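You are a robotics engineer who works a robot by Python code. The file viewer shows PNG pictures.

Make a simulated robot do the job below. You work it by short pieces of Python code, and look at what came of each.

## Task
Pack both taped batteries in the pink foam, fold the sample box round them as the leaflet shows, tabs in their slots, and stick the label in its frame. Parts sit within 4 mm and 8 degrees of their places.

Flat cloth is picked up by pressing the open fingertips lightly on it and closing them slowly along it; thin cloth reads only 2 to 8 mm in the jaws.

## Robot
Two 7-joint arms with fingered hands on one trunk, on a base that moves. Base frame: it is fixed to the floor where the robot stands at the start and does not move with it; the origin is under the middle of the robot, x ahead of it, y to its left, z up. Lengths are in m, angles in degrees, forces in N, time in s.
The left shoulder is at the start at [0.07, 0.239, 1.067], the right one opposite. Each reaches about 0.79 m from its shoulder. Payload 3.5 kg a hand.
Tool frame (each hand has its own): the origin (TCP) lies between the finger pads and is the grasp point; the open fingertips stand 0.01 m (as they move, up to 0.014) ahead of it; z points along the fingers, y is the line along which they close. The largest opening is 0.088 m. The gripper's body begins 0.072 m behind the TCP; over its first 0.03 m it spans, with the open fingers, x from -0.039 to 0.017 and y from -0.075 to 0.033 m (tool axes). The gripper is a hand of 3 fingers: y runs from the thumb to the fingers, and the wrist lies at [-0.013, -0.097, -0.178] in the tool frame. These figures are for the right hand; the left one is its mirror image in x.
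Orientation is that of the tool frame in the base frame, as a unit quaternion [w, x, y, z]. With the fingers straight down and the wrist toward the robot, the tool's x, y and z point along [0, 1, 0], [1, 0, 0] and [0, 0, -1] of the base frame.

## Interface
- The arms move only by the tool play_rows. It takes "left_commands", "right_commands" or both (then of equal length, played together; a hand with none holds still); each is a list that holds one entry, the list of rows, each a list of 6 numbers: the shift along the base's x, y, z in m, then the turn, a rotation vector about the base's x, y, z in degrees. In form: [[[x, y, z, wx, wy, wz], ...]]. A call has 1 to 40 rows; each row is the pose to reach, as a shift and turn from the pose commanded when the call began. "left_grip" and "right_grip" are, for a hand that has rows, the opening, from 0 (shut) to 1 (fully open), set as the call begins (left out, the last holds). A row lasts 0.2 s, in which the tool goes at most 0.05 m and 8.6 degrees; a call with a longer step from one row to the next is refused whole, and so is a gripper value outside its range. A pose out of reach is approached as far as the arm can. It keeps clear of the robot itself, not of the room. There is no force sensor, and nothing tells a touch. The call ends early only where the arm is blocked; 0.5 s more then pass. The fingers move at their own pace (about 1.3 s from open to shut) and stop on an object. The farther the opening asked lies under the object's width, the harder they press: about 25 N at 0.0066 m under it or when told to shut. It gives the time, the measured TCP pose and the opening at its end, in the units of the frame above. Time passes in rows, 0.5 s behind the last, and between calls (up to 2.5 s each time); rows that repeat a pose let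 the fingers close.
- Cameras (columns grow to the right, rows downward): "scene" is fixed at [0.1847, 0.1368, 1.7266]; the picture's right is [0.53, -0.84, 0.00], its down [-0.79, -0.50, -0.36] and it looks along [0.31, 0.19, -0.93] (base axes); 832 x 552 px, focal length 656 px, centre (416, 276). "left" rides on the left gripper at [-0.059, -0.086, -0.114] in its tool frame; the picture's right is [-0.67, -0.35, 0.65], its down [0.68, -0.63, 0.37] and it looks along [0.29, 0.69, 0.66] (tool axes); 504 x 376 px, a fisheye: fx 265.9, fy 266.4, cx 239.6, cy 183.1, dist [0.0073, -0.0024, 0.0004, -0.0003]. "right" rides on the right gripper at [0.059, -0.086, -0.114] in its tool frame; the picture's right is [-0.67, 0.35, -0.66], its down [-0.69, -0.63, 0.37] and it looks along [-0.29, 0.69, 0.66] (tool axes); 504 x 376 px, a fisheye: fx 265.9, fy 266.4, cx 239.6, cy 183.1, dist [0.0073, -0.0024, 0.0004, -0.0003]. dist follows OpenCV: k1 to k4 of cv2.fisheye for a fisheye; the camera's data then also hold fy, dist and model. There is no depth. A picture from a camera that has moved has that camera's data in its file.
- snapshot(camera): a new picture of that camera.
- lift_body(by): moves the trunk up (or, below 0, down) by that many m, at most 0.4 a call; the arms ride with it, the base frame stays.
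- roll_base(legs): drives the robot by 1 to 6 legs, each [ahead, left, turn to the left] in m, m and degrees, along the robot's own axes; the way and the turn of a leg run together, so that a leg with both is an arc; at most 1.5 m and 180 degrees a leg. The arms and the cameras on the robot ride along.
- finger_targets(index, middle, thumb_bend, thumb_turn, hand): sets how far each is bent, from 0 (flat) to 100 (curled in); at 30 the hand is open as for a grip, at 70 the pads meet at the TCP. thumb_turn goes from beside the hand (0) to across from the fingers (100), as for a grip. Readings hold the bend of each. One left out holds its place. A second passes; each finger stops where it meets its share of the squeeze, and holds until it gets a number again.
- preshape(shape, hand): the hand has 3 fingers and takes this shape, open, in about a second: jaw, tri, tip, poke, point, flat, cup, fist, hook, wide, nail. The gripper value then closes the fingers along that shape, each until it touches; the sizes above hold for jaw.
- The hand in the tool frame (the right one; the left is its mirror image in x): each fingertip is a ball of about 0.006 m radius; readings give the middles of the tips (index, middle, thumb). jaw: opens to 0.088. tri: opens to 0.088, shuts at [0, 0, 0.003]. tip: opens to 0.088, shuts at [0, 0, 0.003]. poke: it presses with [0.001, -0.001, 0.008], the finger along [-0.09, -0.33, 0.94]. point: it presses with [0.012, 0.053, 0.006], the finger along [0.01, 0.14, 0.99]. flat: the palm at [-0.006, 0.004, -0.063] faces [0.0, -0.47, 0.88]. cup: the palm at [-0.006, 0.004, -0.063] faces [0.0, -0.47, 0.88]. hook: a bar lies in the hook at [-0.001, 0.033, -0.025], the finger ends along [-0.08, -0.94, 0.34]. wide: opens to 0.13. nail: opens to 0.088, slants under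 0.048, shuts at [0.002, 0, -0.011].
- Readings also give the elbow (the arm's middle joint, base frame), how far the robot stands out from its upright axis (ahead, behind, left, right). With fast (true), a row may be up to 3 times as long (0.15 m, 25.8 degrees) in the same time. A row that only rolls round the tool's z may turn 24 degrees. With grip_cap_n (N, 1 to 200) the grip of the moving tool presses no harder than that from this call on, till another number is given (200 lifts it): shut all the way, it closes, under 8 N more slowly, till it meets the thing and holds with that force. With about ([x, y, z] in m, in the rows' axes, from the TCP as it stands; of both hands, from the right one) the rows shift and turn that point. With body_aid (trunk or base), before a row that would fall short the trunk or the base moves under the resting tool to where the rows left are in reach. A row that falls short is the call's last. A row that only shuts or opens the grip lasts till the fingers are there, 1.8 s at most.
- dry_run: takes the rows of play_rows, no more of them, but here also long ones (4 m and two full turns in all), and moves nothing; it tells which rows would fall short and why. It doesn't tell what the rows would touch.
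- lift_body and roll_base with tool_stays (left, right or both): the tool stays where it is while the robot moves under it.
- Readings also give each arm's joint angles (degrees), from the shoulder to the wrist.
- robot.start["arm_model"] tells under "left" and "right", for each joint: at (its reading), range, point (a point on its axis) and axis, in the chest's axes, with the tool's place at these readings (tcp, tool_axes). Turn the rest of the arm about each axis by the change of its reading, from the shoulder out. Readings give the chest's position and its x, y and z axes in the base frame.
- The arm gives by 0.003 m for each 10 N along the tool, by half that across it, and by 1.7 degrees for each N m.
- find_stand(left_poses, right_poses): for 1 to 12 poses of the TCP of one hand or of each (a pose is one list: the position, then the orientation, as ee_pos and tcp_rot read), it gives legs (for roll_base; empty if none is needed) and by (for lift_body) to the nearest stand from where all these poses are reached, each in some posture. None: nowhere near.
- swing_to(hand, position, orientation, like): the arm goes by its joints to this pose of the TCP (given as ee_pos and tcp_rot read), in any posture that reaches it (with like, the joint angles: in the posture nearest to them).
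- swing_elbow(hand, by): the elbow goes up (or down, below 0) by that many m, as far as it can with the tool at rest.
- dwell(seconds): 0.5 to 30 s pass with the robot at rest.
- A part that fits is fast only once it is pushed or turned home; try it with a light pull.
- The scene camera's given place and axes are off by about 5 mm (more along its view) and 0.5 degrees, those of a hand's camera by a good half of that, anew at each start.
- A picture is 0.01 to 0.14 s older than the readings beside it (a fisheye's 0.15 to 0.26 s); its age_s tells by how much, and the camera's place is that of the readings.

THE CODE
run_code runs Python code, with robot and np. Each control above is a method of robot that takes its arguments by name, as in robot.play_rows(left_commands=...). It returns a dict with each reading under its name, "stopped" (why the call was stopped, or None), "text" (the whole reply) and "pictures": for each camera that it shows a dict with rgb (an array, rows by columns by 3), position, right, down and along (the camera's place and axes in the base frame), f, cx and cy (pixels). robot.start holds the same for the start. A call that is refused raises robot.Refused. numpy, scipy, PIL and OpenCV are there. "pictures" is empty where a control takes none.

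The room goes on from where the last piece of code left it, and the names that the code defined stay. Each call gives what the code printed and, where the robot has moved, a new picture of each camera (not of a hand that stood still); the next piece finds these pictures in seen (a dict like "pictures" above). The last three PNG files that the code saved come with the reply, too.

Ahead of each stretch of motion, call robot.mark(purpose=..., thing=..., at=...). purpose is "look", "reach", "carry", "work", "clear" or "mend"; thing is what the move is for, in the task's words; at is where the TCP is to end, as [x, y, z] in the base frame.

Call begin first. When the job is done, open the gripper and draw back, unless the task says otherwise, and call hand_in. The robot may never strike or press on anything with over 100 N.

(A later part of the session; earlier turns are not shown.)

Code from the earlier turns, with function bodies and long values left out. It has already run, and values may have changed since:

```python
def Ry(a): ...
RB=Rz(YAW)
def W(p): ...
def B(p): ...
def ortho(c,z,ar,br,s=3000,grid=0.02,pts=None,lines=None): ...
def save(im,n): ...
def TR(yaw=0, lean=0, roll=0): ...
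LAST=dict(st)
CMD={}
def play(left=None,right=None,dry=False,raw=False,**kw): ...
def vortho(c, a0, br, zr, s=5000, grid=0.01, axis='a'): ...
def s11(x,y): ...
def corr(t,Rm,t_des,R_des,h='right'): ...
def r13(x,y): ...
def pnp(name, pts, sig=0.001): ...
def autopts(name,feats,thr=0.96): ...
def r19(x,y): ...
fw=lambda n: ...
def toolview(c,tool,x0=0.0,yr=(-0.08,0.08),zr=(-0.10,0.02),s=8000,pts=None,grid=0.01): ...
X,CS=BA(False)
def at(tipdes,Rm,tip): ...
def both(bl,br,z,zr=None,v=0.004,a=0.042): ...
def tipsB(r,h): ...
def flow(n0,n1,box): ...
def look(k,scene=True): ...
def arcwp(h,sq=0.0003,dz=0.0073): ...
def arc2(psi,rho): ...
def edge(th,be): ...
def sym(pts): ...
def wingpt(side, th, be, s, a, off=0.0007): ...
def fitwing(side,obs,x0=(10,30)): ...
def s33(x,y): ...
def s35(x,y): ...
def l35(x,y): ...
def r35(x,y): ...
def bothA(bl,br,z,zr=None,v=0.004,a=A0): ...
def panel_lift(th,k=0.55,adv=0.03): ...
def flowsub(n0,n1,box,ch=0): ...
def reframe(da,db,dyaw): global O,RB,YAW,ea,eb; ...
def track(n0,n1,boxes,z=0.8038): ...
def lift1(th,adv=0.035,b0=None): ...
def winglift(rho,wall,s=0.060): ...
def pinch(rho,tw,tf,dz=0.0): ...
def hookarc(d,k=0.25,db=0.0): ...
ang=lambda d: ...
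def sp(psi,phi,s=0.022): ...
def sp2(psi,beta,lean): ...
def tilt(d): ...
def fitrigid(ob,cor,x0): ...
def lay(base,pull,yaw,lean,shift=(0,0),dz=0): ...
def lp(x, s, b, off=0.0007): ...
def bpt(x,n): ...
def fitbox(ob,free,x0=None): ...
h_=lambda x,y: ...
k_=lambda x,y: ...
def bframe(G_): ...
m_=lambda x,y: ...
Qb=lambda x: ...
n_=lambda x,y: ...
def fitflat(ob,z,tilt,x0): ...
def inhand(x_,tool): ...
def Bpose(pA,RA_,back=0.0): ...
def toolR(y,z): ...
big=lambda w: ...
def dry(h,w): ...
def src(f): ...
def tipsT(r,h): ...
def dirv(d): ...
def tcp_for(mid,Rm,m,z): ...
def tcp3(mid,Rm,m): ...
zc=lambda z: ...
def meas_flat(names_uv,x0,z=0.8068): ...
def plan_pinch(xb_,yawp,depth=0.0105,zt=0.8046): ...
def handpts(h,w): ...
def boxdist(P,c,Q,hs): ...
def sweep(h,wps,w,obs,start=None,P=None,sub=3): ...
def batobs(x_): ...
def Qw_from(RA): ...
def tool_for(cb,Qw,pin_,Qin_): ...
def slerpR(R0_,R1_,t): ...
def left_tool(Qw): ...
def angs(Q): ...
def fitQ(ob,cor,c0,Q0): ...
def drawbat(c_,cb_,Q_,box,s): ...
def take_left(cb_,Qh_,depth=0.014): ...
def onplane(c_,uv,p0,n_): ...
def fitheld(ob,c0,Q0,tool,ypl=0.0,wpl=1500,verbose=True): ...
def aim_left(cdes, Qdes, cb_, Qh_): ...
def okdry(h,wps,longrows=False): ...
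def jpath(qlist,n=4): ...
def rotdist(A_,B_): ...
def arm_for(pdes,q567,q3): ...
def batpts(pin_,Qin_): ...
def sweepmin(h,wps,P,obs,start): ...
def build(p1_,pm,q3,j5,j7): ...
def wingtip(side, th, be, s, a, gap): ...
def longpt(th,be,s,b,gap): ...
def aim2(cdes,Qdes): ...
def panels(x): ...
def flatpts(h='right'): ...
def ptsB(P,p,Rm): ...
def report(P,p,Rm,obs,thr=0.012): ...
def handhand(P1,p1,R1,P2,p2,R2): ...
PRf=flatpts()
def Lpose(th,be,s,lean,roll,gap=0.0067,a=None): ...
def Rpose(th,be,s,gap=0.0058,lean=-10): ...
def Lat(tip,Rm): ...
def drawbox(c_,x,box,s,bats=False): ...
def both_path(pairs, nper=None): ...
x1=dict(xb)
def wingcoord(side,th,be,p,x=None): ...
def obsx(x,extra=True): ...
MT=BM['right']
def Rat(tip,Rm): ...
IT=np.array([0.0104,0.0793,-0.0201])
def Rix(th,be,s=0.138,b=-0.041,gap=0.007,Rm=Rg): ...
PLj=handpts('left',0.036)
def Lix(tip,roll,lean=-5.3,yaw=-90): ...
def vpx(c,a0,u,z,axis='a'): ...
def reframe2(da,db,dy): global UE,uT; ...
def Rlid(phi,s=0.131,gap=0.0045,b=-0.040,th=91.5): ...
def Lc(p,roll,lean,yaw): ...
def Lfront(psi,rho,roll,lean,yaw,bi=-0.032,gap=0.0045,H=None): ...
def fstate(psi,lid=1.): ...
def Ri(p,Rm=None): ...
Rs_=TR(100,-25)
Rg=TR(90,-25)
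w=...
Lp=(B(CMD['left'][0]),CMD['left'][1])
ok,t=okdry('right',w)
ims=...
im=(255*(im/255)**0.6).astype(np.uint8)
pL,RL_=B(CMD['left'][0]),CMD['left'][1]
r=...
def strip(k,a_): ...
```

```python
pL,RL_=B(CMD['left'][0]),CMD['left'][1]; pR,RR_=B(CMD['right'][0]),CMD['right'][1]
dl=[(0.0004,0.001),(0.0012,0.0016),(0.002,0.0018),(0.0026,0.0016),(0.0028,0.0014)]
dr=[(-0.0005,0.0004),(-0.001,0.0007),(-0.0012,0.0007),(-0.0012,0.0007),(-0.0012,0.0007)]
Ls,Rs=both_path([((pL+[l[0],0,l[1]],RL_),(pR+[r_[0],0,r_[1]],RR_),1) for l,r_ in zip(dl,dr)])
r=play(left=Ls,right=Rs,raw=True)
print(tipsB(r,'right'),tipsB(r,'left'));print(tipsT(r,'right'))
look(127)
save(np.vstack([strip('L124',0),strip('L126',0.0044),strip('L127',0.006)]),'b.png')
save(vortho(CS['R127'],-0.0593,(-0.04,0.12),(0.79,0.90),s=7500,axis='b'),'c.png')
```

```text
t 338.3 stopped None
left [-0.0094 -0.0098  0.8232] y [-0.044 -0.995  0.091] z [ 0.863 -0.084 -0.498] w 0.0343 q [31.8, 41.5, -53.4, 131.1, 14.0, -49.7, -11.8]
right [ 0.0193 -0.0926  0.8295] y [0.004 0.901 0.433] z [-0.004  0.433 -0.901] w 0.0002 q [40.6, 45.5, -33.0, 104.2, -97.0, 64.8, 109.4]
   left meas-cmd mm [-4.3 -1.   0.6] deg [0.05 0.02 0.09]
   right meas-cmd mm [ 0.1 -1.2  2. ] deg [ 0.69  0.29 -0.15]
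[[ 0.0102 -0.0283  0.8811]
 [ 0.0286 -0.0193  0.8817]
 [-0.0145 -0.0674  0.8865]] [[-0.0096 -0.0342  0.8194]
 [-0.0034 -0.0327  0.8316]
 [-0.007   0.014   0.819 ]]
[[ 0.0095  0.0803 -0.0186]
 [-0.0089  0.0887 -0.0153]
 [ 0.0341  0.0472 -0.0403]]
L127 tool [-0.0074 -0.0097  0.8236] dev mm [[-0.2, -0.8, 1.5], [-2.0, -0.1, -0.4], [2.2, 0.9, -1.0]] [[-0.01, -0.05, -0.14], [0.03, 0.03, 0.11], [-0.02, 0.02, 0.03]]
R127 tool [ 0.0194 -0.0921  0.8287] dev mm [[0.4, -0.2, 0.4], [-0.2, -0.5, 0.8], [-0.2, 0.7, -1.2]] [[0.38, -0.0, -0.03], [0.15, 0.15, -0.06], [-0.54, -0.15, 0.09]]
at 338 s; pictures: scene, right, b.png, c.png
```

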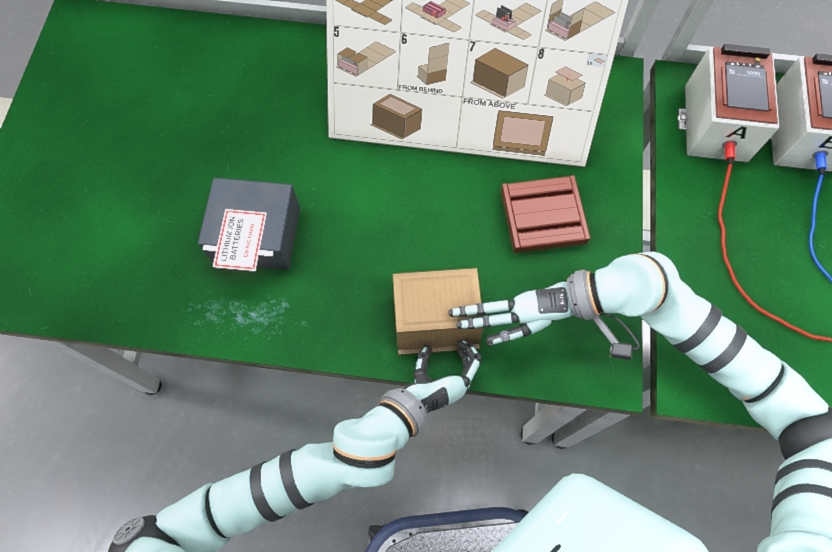

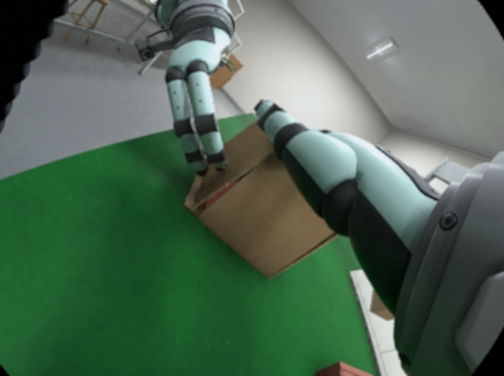

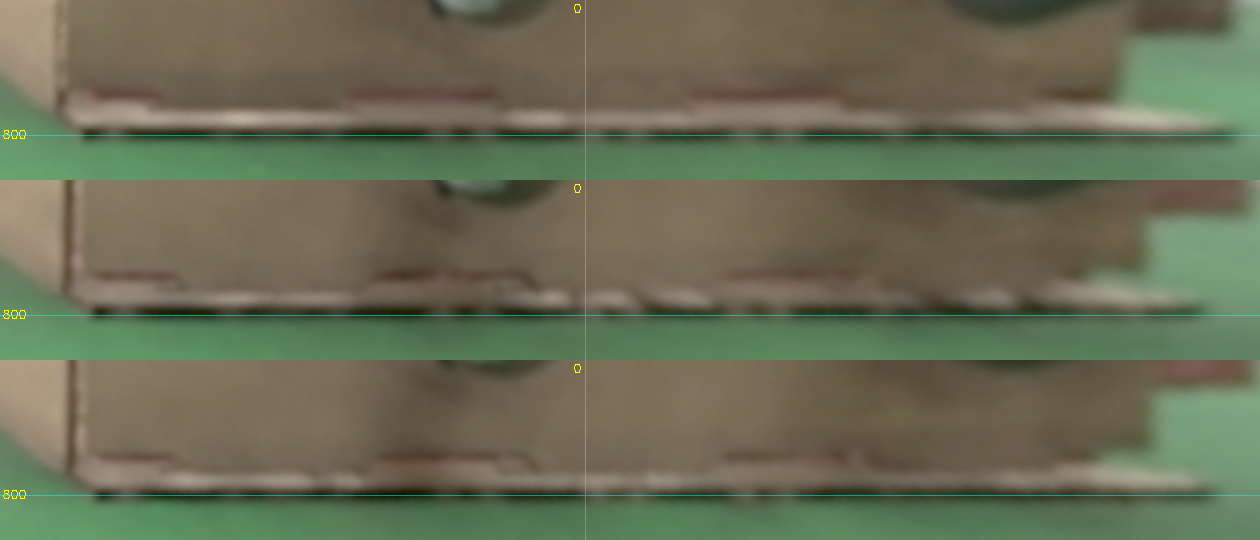

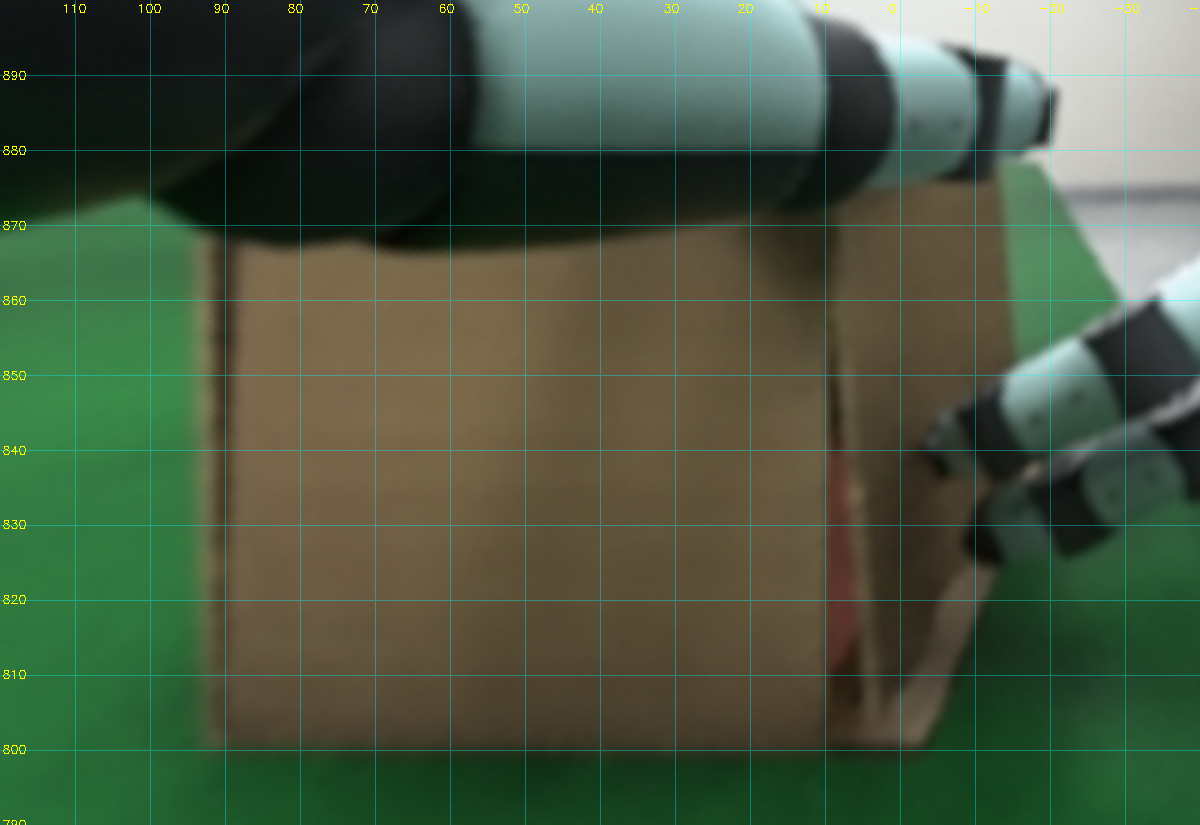

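```python
pL,RL_=B(CMD['left'][0]),CMD['left'][1]; pR,RR_=B(CMD['right'][0]),CMD['right'][1]
dl=[(-0.0002,0),(-0.0005,0),(-0.0007,0),(-0.0008,0)]
dr=[(0,0.001),(0,0.002),(0,0.0027),(0,0.003)]
Ls,Rs=both_path([((pL+[l[0],0,l[1]],RL_),(pR+[r_[0],0,r_[1]],RR_),1) for l,r_ in zip(dl,dr)])
r=play(left=Ls,right=Rs,raw=True)
print(tipsB(r,'right'),tipsB(r,'left'));print(tipsT(r,'right'))
look(128)
save(np.vstack([strip('L124',0),strip('L127',0.006),strip('L128',0.006)]),'b.png')
save(vortho(CS['R128'],-0.0593,(-0.04,0.12),(0.79,0.90),s=7500,axis='b'),'c.png')
```

```text
t 339.6 stopped None
left [-0.0063 -0.0077  0.8233] y [-0.046 -0.995  0.091] z [ 0.864 -0.085 -0.496] w 0.0346 q [31.9, 41.6, -53.3, 130.9, 13.9, -49.4, -11.8]
right [ 0.0192 -0.092   0.8299] y [0.002 0.906 0.424] z [-0.005  0.424 -0.906] w 0.0805 q [41.1, 45.7, -33.3, 104.6, -97.6, 64.9, 110.1]
   left meas-cmd mm [-0.4  1.1  0.7] deg [ 0.08 -0.1  -0.02]
   right meas-cmd mm [-0.  -0.7 -0.6] deg [0.08 0.32 0.05]
[[ 0.0097 -0.0283  0.8821]
 [ 0.0291 -0.0189  0.8822]
 [-0.0146 -0.0664  0.8866]] [[-0.0065 -0.0321  0.8195]
 [ 0.0008 -0.0338  0.8326]
 [-0.0027  0.0173  0.819 ]]
[[ 0.0097  0.0798 -0.0202]
 [-0.0097  0.0884 -0.0164]
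 [ 0.0341  0.0472 -0.0403]]
L128 tool [-0.0059 -0.0086  0.8235] dev mm [[0.5, -0.8, 1.1], [-0.5, 0.9, -0.2], [-0.1, -0.2, -0.9]] [[-0.02, -0.05, -0.07], [0.05, -0.02, 0.03], [-0.03, 0.08, 0.05]]
R128 tool [ 0.0194 -0.0921  0.83  ] dev mm [[0.5, -0.8, -0.4], [-0.3, 0.1, -0.1], [-0.2, 0.7, 0.5]] [[0.13, 0.02, 0.03], [-0.02, 0.15, 0.01], [-0.1, -0.17, -0.04]]
at 340 s; pictures: scene, right, b.png, c.png
```

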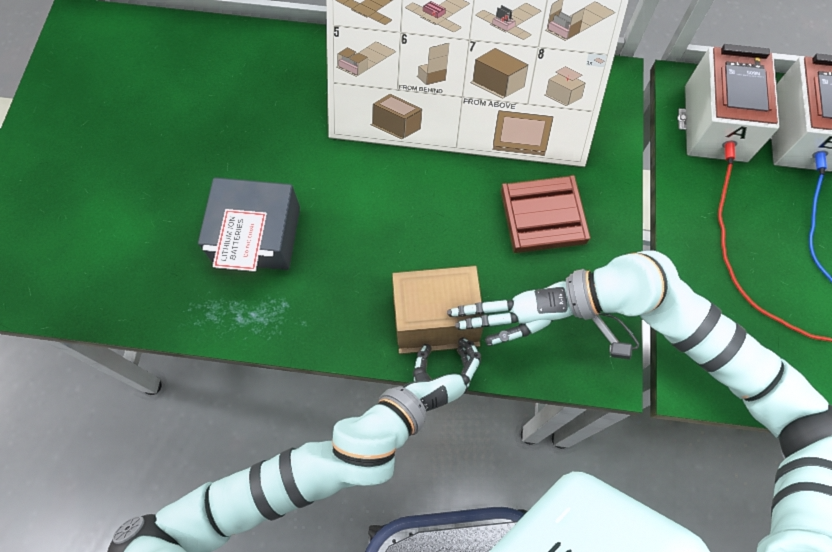

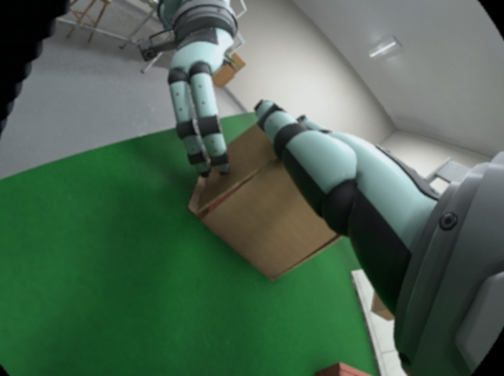

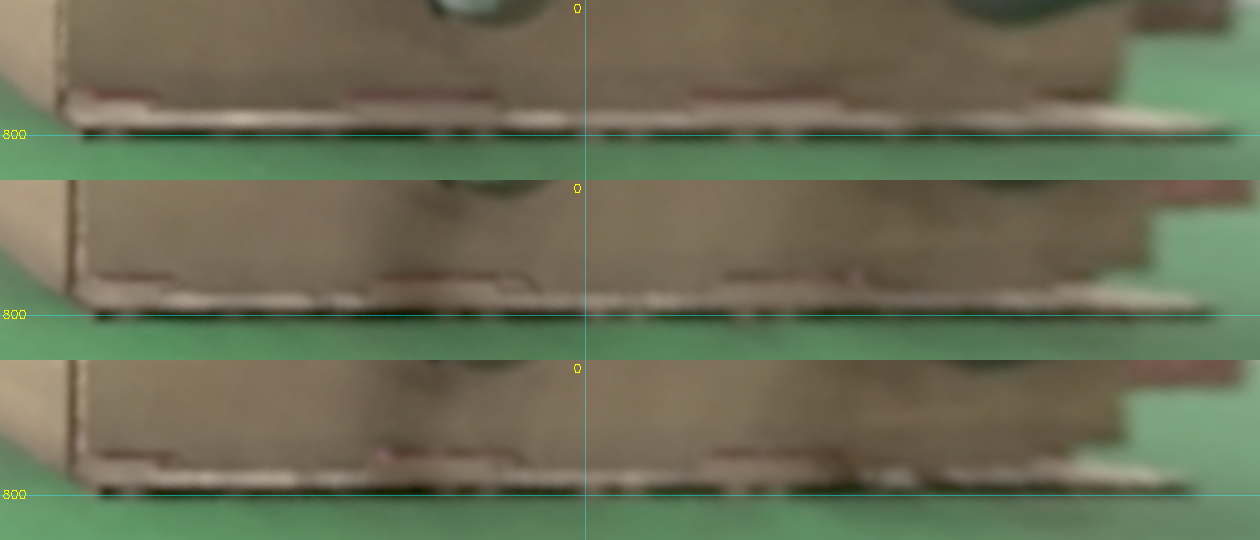

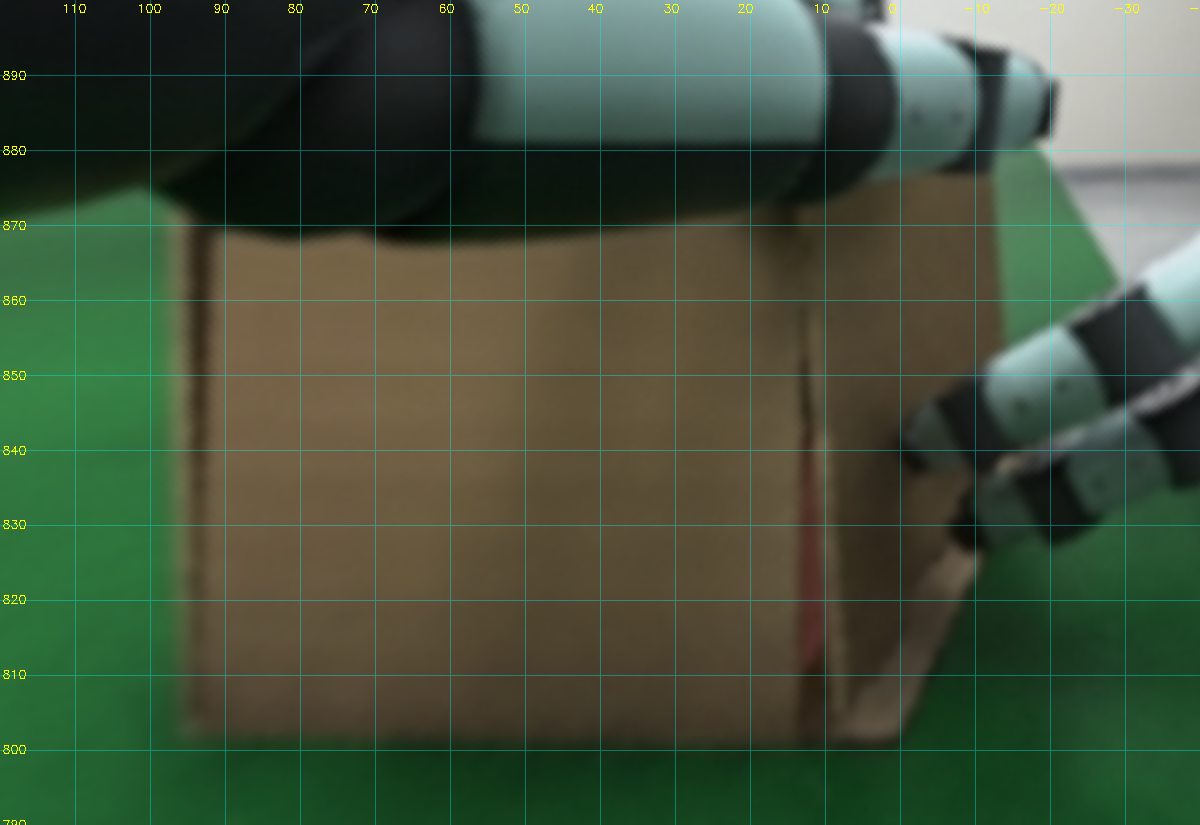

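```python
save(ortho(CS['R128'],0.8035,(-0.02,0.11),(-0.09,0.08),s=6000,grid=0.01),'a.png')
save(ortho(CS['S128'],0.8775,(-0.04,0.12),(-0.10,0.10),s=5000,grid=0.01),'b.png')
```

```text
at 340 s; pictures: a.png, b.png
```

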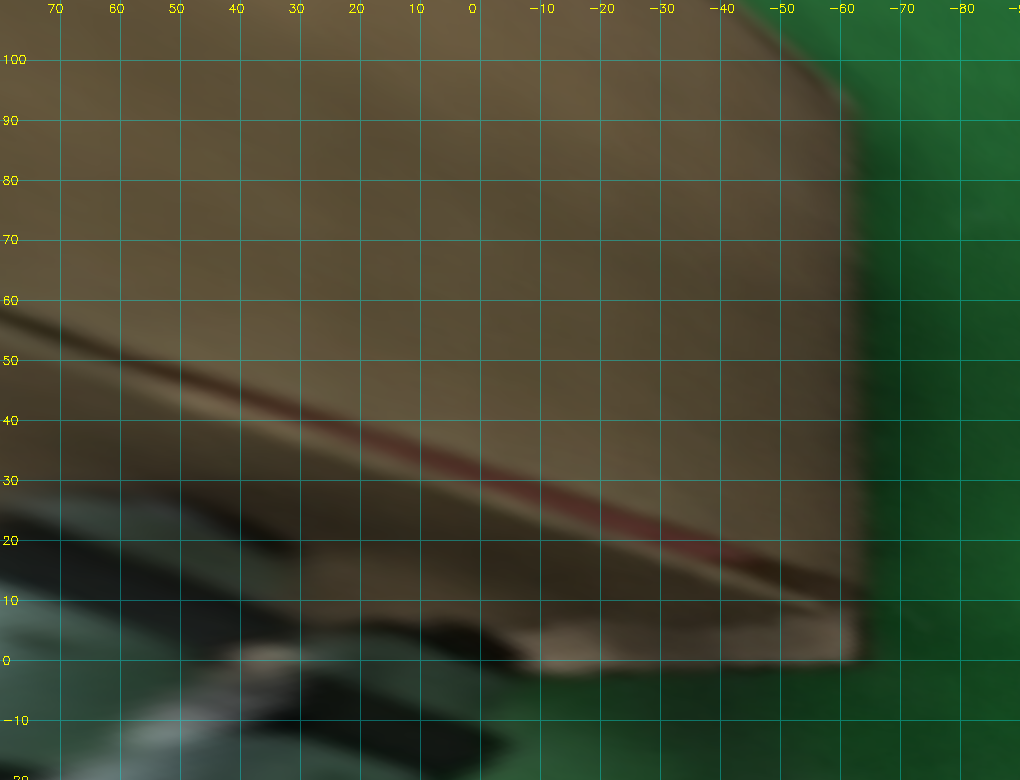

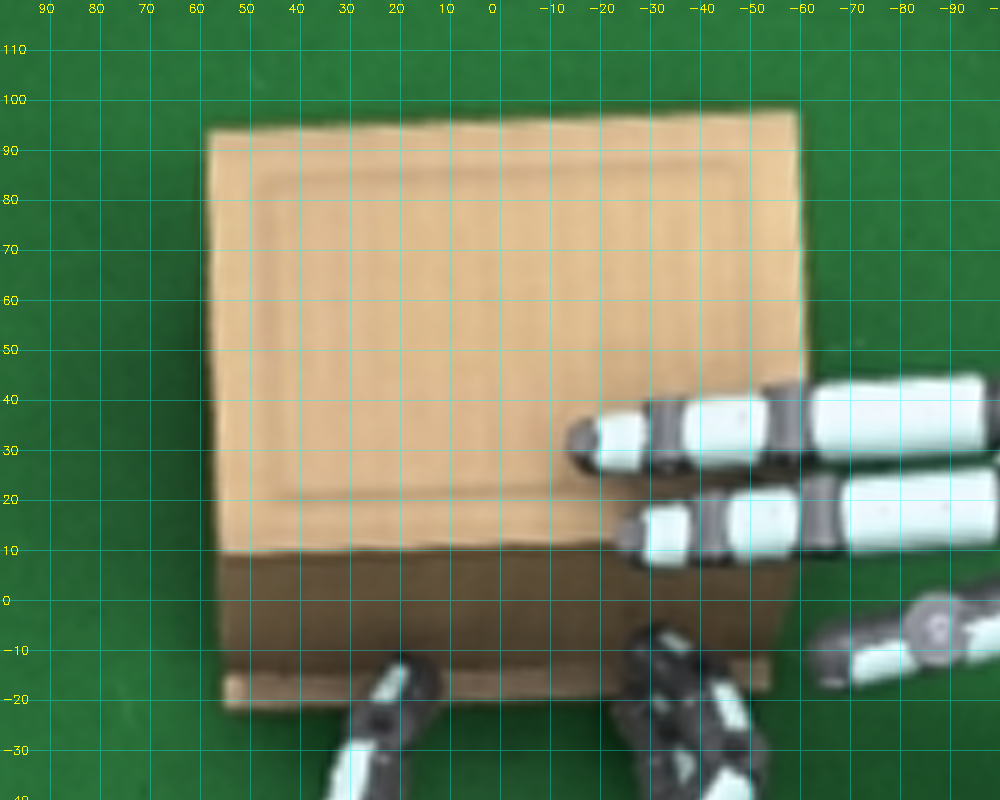

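```python
reframe2(0.0088,-0.002,1.9)
Rg=CMD['right'][1];i0=B(CMD['right'][0]+Rg@IT);print(i0)
w=[Ri(i0+[0.001,0,0.003]),Ri((0.024,-0.031,0.8865)),Ri((0.044,-0.033,0.8855)),Ri((0.047,-0.033,0.882)),Ri((0.047,-0.033,0.8797))]
robot.mark(purpose='mend',thing='hold the box by its lid while the tabs are pushed to their slots',at=W(w[-1][0]).tolist())
r=play(right=w)
print(tipsB(r,'right'),tipsB(r,'left'));print(tipsT(r,'right'))
look(129)
save(vortho(CS['R129'],-0.0593,(-0.04,0.12),(0.79,0.90),s=7500,axis='b'),'c.png')
```

```text
[-0.0009 -0.026   0.8822]
t 341.0 stopped None
left [-0.0152 -0.005   0.8231] y [-0.078 -0.993  0.093] z [ 0.859 -0.114 -0.499] w 0.0345 q [31.8, 41.5, -53.3, 130.9, 13.9, -49.5, -11.8]
right [ 0.0562 -0.0991  0.8267] y [0.031 0.905 0.425] z [ 0.007  0.425 -0.905] w 0.0 q [47.1, 43.3, -34.1, 92.2, -93.7, 68.9, 101.6]
   right meas-cmd mm [ 0.9 -2.4 -1.3] deg [0.15 0.41 0.11]
[[ 0.0486 -0.0345  0.8805]
 [ 0.068  -0.025   0.8807]
 [ 0.0233 -0.0725  0.8835]] [[-0.0162 -0.0295  0.8194]
 [-0.0098 -0.0278  0.8323]
 [-0.0107  0.0198  0.8187]]
[[ 0.01    0.0811 -0.0213]
 [-0.0091  0.0904 -0.0173]
 [ 0.0341  0.0472 -0.0403]]
L129 tool [-0.0148 -0.006   0.8234] dev mm [[0.5, -0.8, 1.1], [-0.4, 1.0, -0.3], [-0.2, -0.2, -0.8]] [[0.02, -0.08, -0.03], [-0.03, 0.06, 0.03], [0.01, 0.02, 0.0]]
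R129 tool [ 0.0556 -0.0979  0.8275] dev mm [[-0.3, -0.0, 0.4], [0.6, -1.2, -0.8], [-0.3, 1.2, 0.4]] [[0.08, -0.02, 0.04], [0.03, 0.22, 0.03], [-0.12, -0.2, -0.08]]
at 341 s; pictures: scene, right, c.png
```

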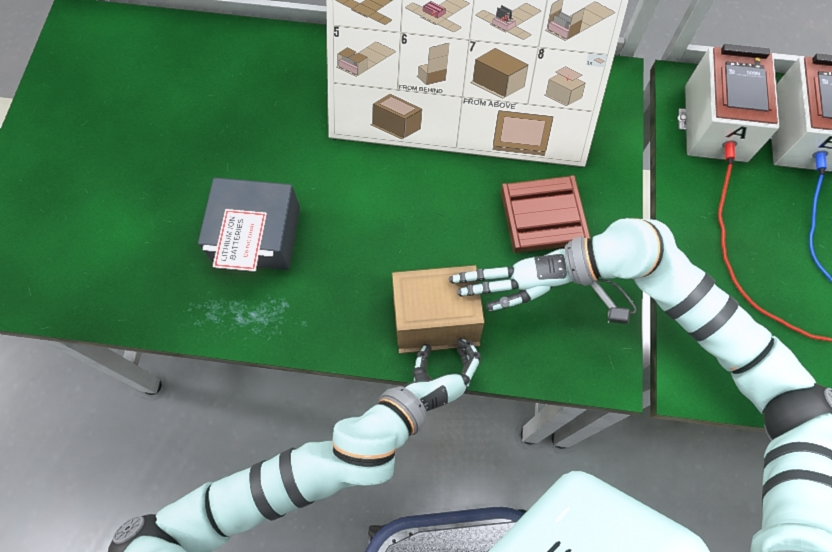

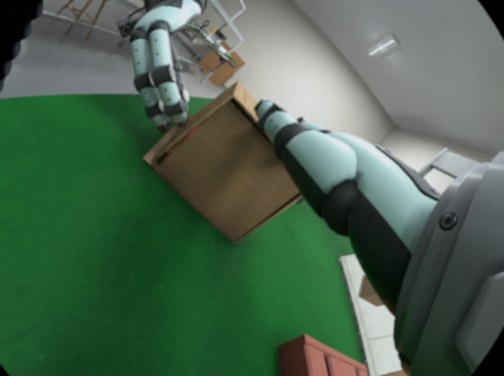

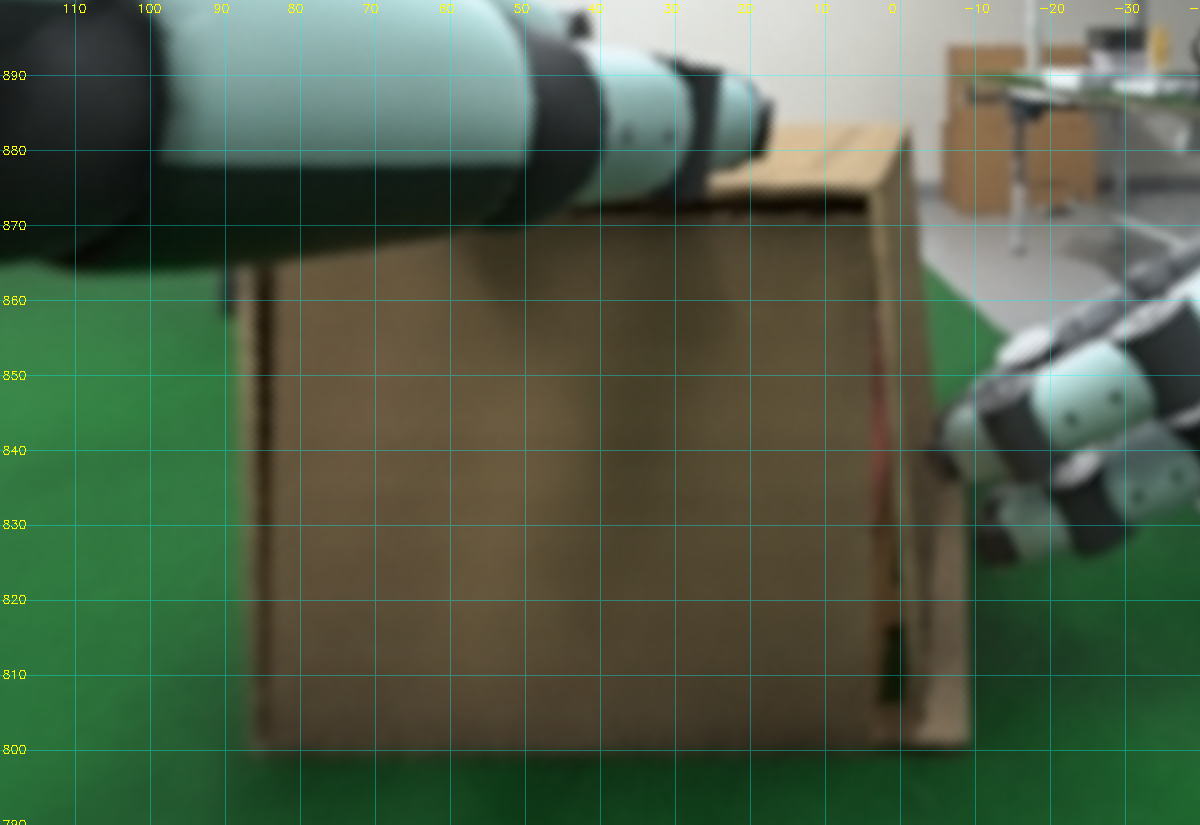

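```python
pL,RL_=B(CMD['left'][0]),CMD['left'][1]; pR,RR_=B(CMD['right'][0]),CMD['right'][1]
dl=[(0.001,0.0005),(0.002,0.0008),(0.003,0.0008),(0.0038,0.0005),(0.0042,0.0)]
dr=[(-0.0005,0),(-0.001,0),(-0.0013,0),(-0.0015,0),(-0.0015,0)]
Ls,Rs=both_path([((pL+[l[0],0,l[1]],RL_),(pR+[r_[0],0,r_[1]],RR_),1) for l,r_ in zip(dl,dr)])
robot.mark(purpose='mend',thing='tabs of the front wall back into their slots',at=Ls[-1][0].tolist())
r=play(left=Ls,right=Rs,raw=True)
print(tipsB(r,'right'),tipsB(r,'left'));print(tipsT(r,'right'))
look(130)
save(np.vstack([strip('L124',-0.0088),strip('L129',0.0),strip('L130',0.001)]),'b.png')
save(vortho(CS['R130'],-0.0593,(-0.04,0.12),(0.79,0.90),s=7500,axis='b'),'c.png')
```

```text
t 342.4 stopped None
left [-0.0105 -0.0058  0.8223] y [-0.078 -0.993  0.091] z [ 0.86  -0.113 -0.498] w 0.0342 q [32.4, 41.4, -53.3, 130.2, 14.2, -49.1, -11.9]
right [ 0.0532 -0.0985  0.8261] y [0.032 0.904 0.427] z [ 0.006  0.427 -0.904] w 0.0808 q [46.7, 43.4, -34.0, 92.7, -93.8, 68.7, 101.9]
   left meas-cmd mm [ 0.3  0.4 -0.3] deg [ 0.11 -0.01 -0.01]
   right meas-cmd mm [-0.5 -1.8 -1.9] deg [0.3  0.48 0.12]
[[ 0.0457 -0.034   0.8801]
 [ 0.0651 -0.0245  0.8803]
 [ 0.0204 -0.072   0.883 ]] [[-0.0115 -0.0303  0.8185]
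 [-0.0056 -0.0288  0.8304]
 [-0.0054  0.0182  0.8188]]
[[ 0.01    0.0811 -0.0213]
 [-0.0091  0.0904 -0.0173]
 [ 0.0341  0.0472 -0.0403]]
L130 tool [-0.0106 -0.0059  0.8234] dev mm [[0.1, 0.3, 1.9], [0.1, 0.0, -1.1], [-0.2, -0.4, -0.8]] [[-0.01, -0.11, 0.01], [0.06, 0.05, -0.01], [-0.05, 0.06, -0.0]]
R130 tool [ 0.0536 -0.0974  0.8273] dev mm [[0.2, 0.3, 0.6], [-0.4, -1.1, -1.2], [0.2, 0.8, 0.7]] [[0.11, -0.02, 0.0], [0.09, 0.25, 0.06], [-0.2, -0.23, -0.06]]
at 342 s; pictures: scene, right, left, b.png, c.png
```

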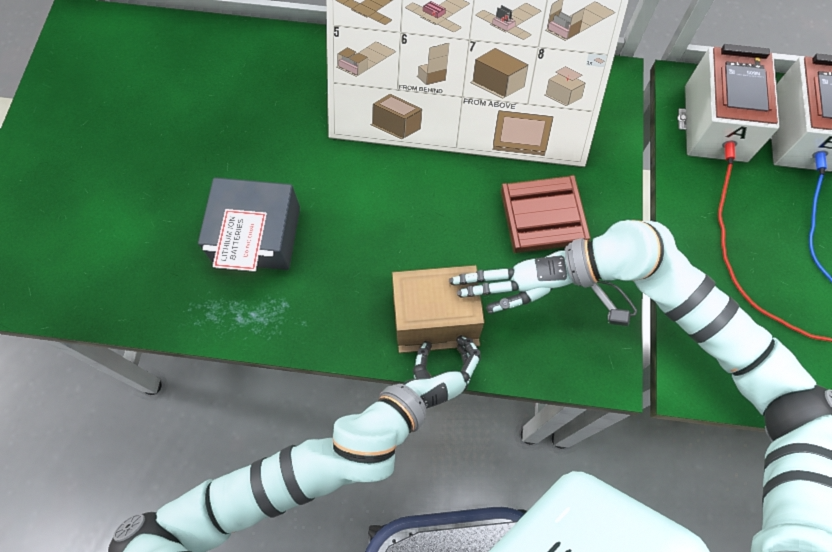

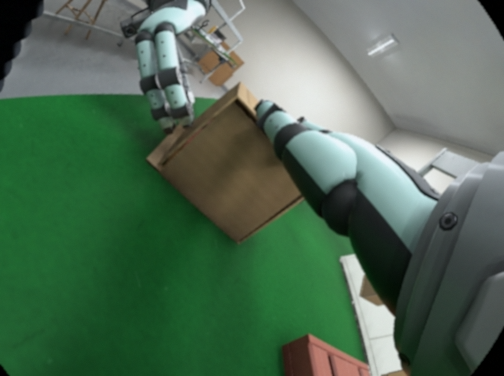

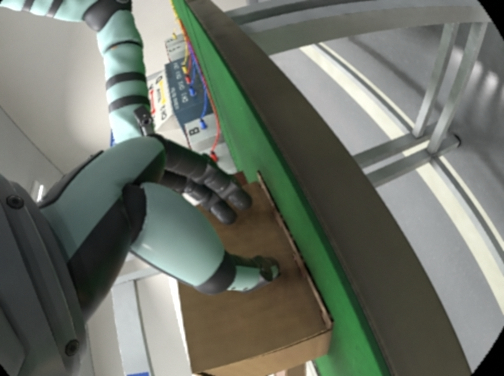

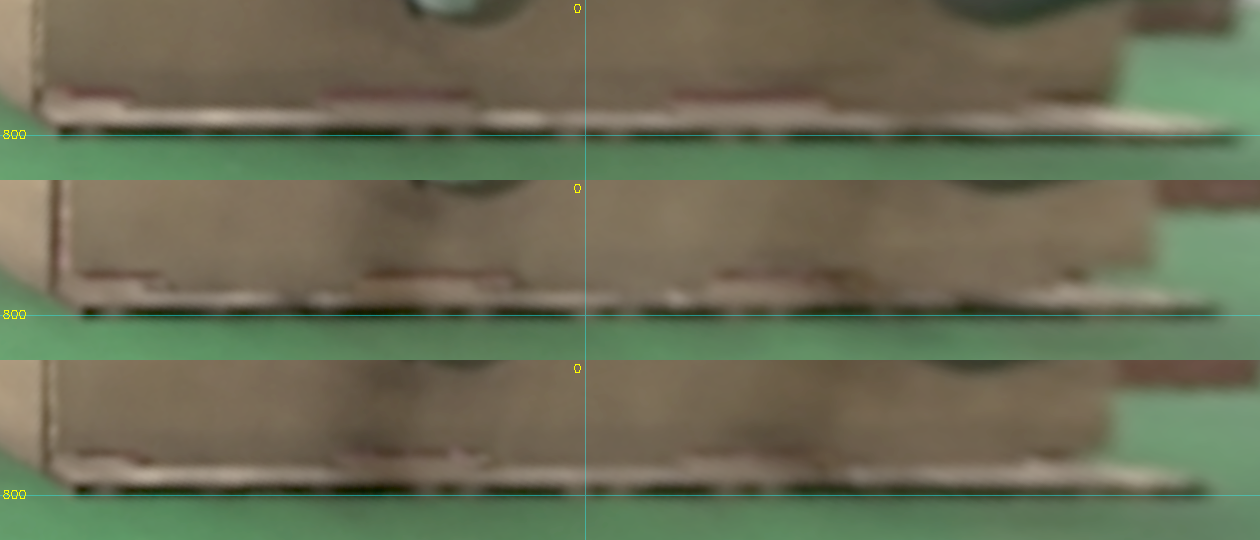

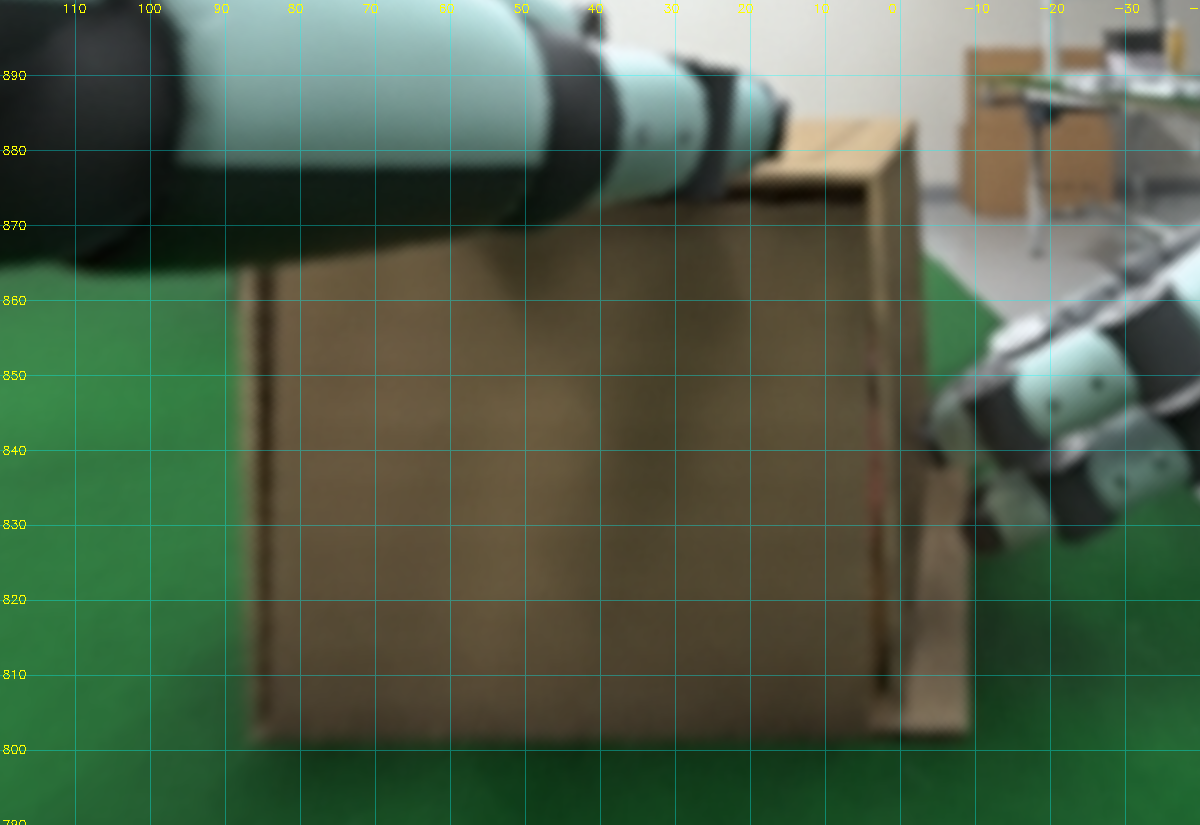

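```python
pL,RL_=B(CMD['left'][0]),CMD['left'][1]; RR_=CMD['right'][1]; i0=B(CMD['right'][0]+RR_@IT)
def rollb(Rm,deg): return RB@Ry(deg)@RB.T@Rm   # about the box's b axis
print([ (RB.T@rollb(RR_,-5)@v).round(4) for v in (IT,MT)])
dl=[(0.0007,0),(0.0012,-0.0002),(0.0013,-0.0005),(0.0013,-0.0008),(0.0013,-0.001),(0.0013,-0.001)]
dr=[(-0.0005,0,0),(-0.001,-0.0003,-1),(-0.001,-0.0015,-3),(-0.001,-0.003,-5),(-0.001,-0.004,-5),(-0.001,-0.0045,-5)]
Ls,Rs=both_path([((pL+[l[0],0,l[1]],RL_),Ri(i0+[r_[0],0,r_[1]],rollb(RR_,r_[2])),1) for l,r_ in zip(dl,dr)])
print(report(PRf,B(Rs[-1][0]),Rs[-1][1],obsx(x1),0.012))
robot.mark(purpose='work',thing='press the tabs home in their slots',at=Rs[-1][0].tolist())
r=play(left=Ls,right=Rs,raw=True)
print(tipsB(r,'right'),tipsB(r,'left'));print(tipsT(r,'right'))
look(131)
save(np.vstack([strip('L124',-0.0088),strip('L130',0.001),strip('L131',0.001)]),'b.png')
save(vortho(CS['R131'],-0.0593,(-0.04,0.12),(0.79,0.90),s=7500,axis='b'),'c.png')
```

```text
[array([-0.0128,  0.0637,  0.0508]), array([0.0065, 0.073 , 0.0529])]
 wallR 3.0@[-10, 63, -36] flapR -3.8@[-9, 88, -16] back 12.0@[-9, 73, -28] lid -6.5@[-9, 84, -19] front 11.3@[41, 43, -37]
t 344.1 stopped None
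left [-0.0114 -0.0061  0.8219] y [-0.078 -0.993  0.091] z [ 0.86  -0.113 -0.498] w 0.034 q [32.5, 41.7, -53.3, 129.9, 14.3, -48.5, -12.0]
right [ 0.0564 -0.0978  0.8265] y [-0.005  0.898  0.44 ] z [ 0.089  0.439 -0.894] w 0.0001 q [45.1, 43.2, -33.1, 94.2, -94.5, 65.6, 99.3]
   left meas-cmd mm [-1.9  0.1  0.3] deg [ 0.11 -0.01 -0.01]
   right meas-cmd mm [-0.8 -1.1  2.1] deg [ 1.06  0.27 -0.02]
[[ 0.045  -0.0341  0.8788]
 [ 0.0638 -0.026   0.8813]
 [ 0.0187 -0.0719  0.8805]] [[-0.0124 -0.0306  0.8181]
 [-0.0054 -0.0293  0.8295]
 [-0.0067  0.0184  0.8178]]
[[ 0.0093  0.0803 -0.0198]
 [-0.0093  0.0886 -0.0168]
 [ 0.0341  0.0472 -0.0403]]
L131 tool [-0.0107 -0.0065  0.8228] dev mm [[-0.6, -0.6, 2.0], [-0.7, 0.4, -0.9], [1.3, 0.3, -1.2]] [[-0.03, -0.01, -0.21], [0.07, -0.0, 0.1], [-0.04, 0.01, 0.11]]
R131 tool [ 0.0566 -0.0972  0.8257] dev mm [[-0.6, 0.1, 0.5], [-0.1, -0.6, 0.8], [0.7, 0.5, -1.3]] [[0.32, 0.06, -0.01], [0.37, 0.11, -0.0], [-0.69, -0.16, 0.02]]
at 344 s; pictures: scene, right, b.png, c.png
```

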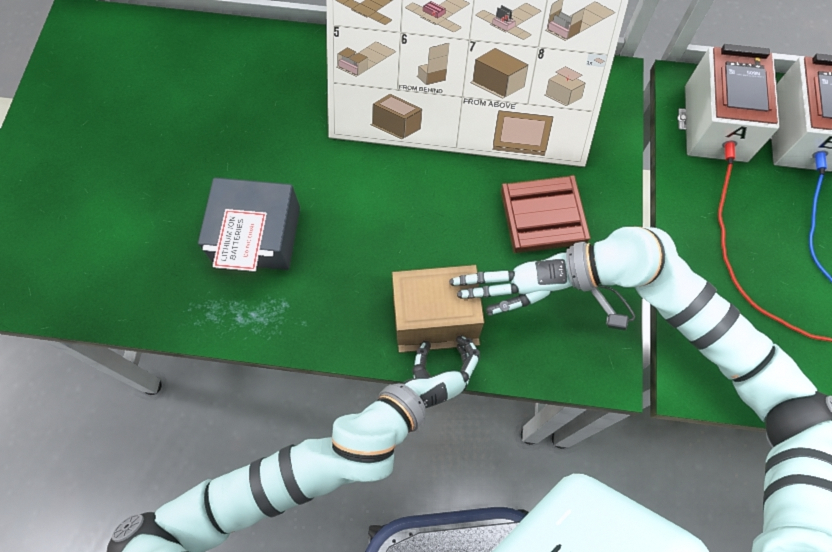

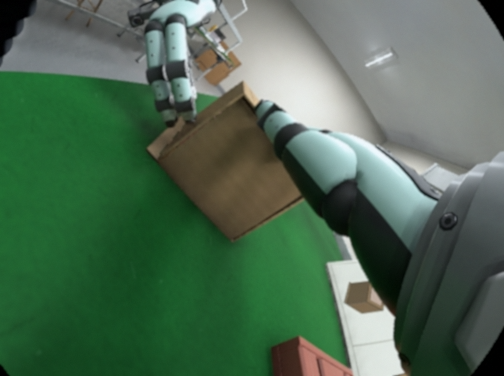

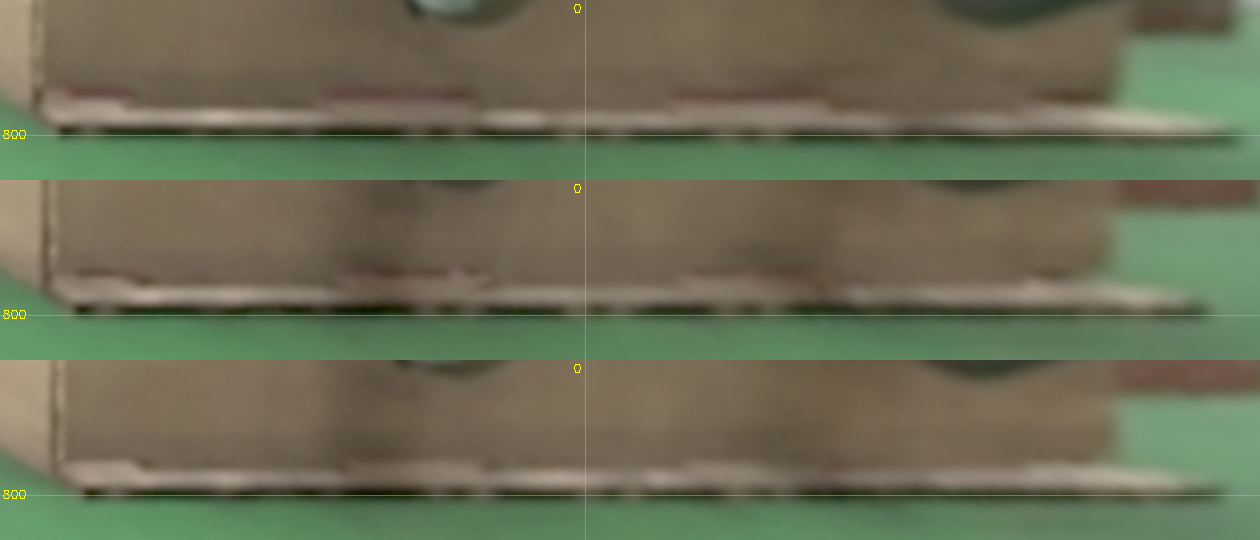

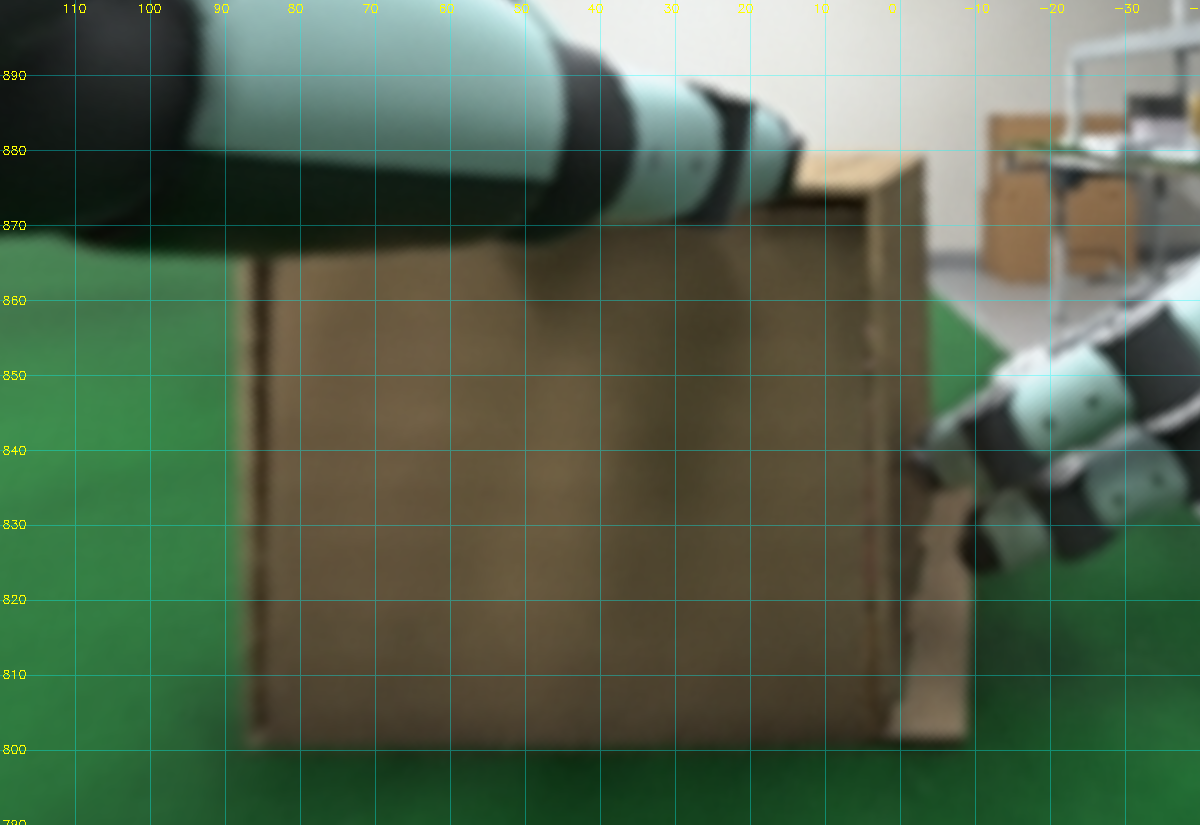

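```python
pL,RL_=B(CMD['left'][0]),CMD['left'][1]; RR_=CMD['right'][1]; i0=B(CMD['right'][0]+RR_@IT);print(i0)
dl=[(-0.002,0),(-0.0038,0),(-0.0042,0),(-0.0042,0),(-0.0042,0),(-0.0042,0),(-0.0042,0)]
dr=[(0,0),(0,0),(0.002,0),(0.004,0),(0.006,0),(0.0075,0),(0.008,0)]
Ls,Rs=both_path([((pL+[l[0],0,l[1]],RL_),Ri(i0+[0,0,r_[0]],RR_),1) for l,r_ in zip(dl,dr)])
robot.mark(purpose='work',thing='check that the tabs hold the box shut',at=Rs[-1][0].tolist())
r=play(left=Ls,right=Rs,raw=True)
print(tipsB(r,'right'),tipsB(r,'left'));print(tipsT(r,'right'))
look(132)
save(np.vstack([strip('L124',-0.0088),strip('L131',0.001),strip('L132',0.001)]),'b.png')
save(vortho(CS['R132'],-0.0593,(-0.04,0.12),(0.79,0.90),s=7500,axis='b'),'c.png')
```

```text
[ 0.0445 -0.033   0.8752]
t 346.0 stopped None
left [-0.0135 -0.0056  0.8229] y [-0.078 -0.992  0.095] z [ 0.859 -0.116 -0.499] w 0.0339 q [31.9, 41.6, -53.3, 130.6, 13.9, -49.1, -11.9]
right [ 0.0562 -0.0994  0.8316] y [-0.003  0.905  0.426] z [ 0.09   0.425 -0.901] w 0.0001 q [45.7, 44.0, -33.2, 95.3, -95.2, 65.8, 100.9]
   left meas-cmd mm [0.1 0.6 1.3] deg [-0.13  0.08 -0.03]
   right meas-cmd mm [-1.1 -2.7 -0.8] deg [ 0.17  0.23 -0.14]
[[ 0.0434 -0.0346  0.8829]
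 [ 0.0631 -0.0258  0.8841]
 [ 0.0185 -0.0726  0.8852]] [[-0.0145 -0.0301  0.8192]
 [-0.007  -0.028   0.8322]
 [-0.0088  0.0189  0.8187]]
[[ 0.0108  0.0805 -0.0198]
 [-0.0086  0.089  -0.0154]
 [ 0.0341  0.0472 -0.0403]]
L132 tool [-0.0135 -0.0064  0.8232] dev mm [[0.3, -0.9, 1.8], [-0.1, 0.8, -0.3], [-0.2, 0.2, -1.6]] [[0.05, -0.06, -0.03], [-0.09, 0.07, 0.0], [0.04, -0.01, 0.03]]
R132 tool [ 0.0571 -0.098   0.8319] dev mm [[0.7, 0.0, -0.2], [-0.9, -1.4, -0.3], [0.2, 1.4, 0.5]] [[0.16, -0.04, 0.06], [0.0, 0.14, -0.1], [-0.17, -0.1, 0.04]]
at 346 s; pictures: scene, right, b.png, c.png
```

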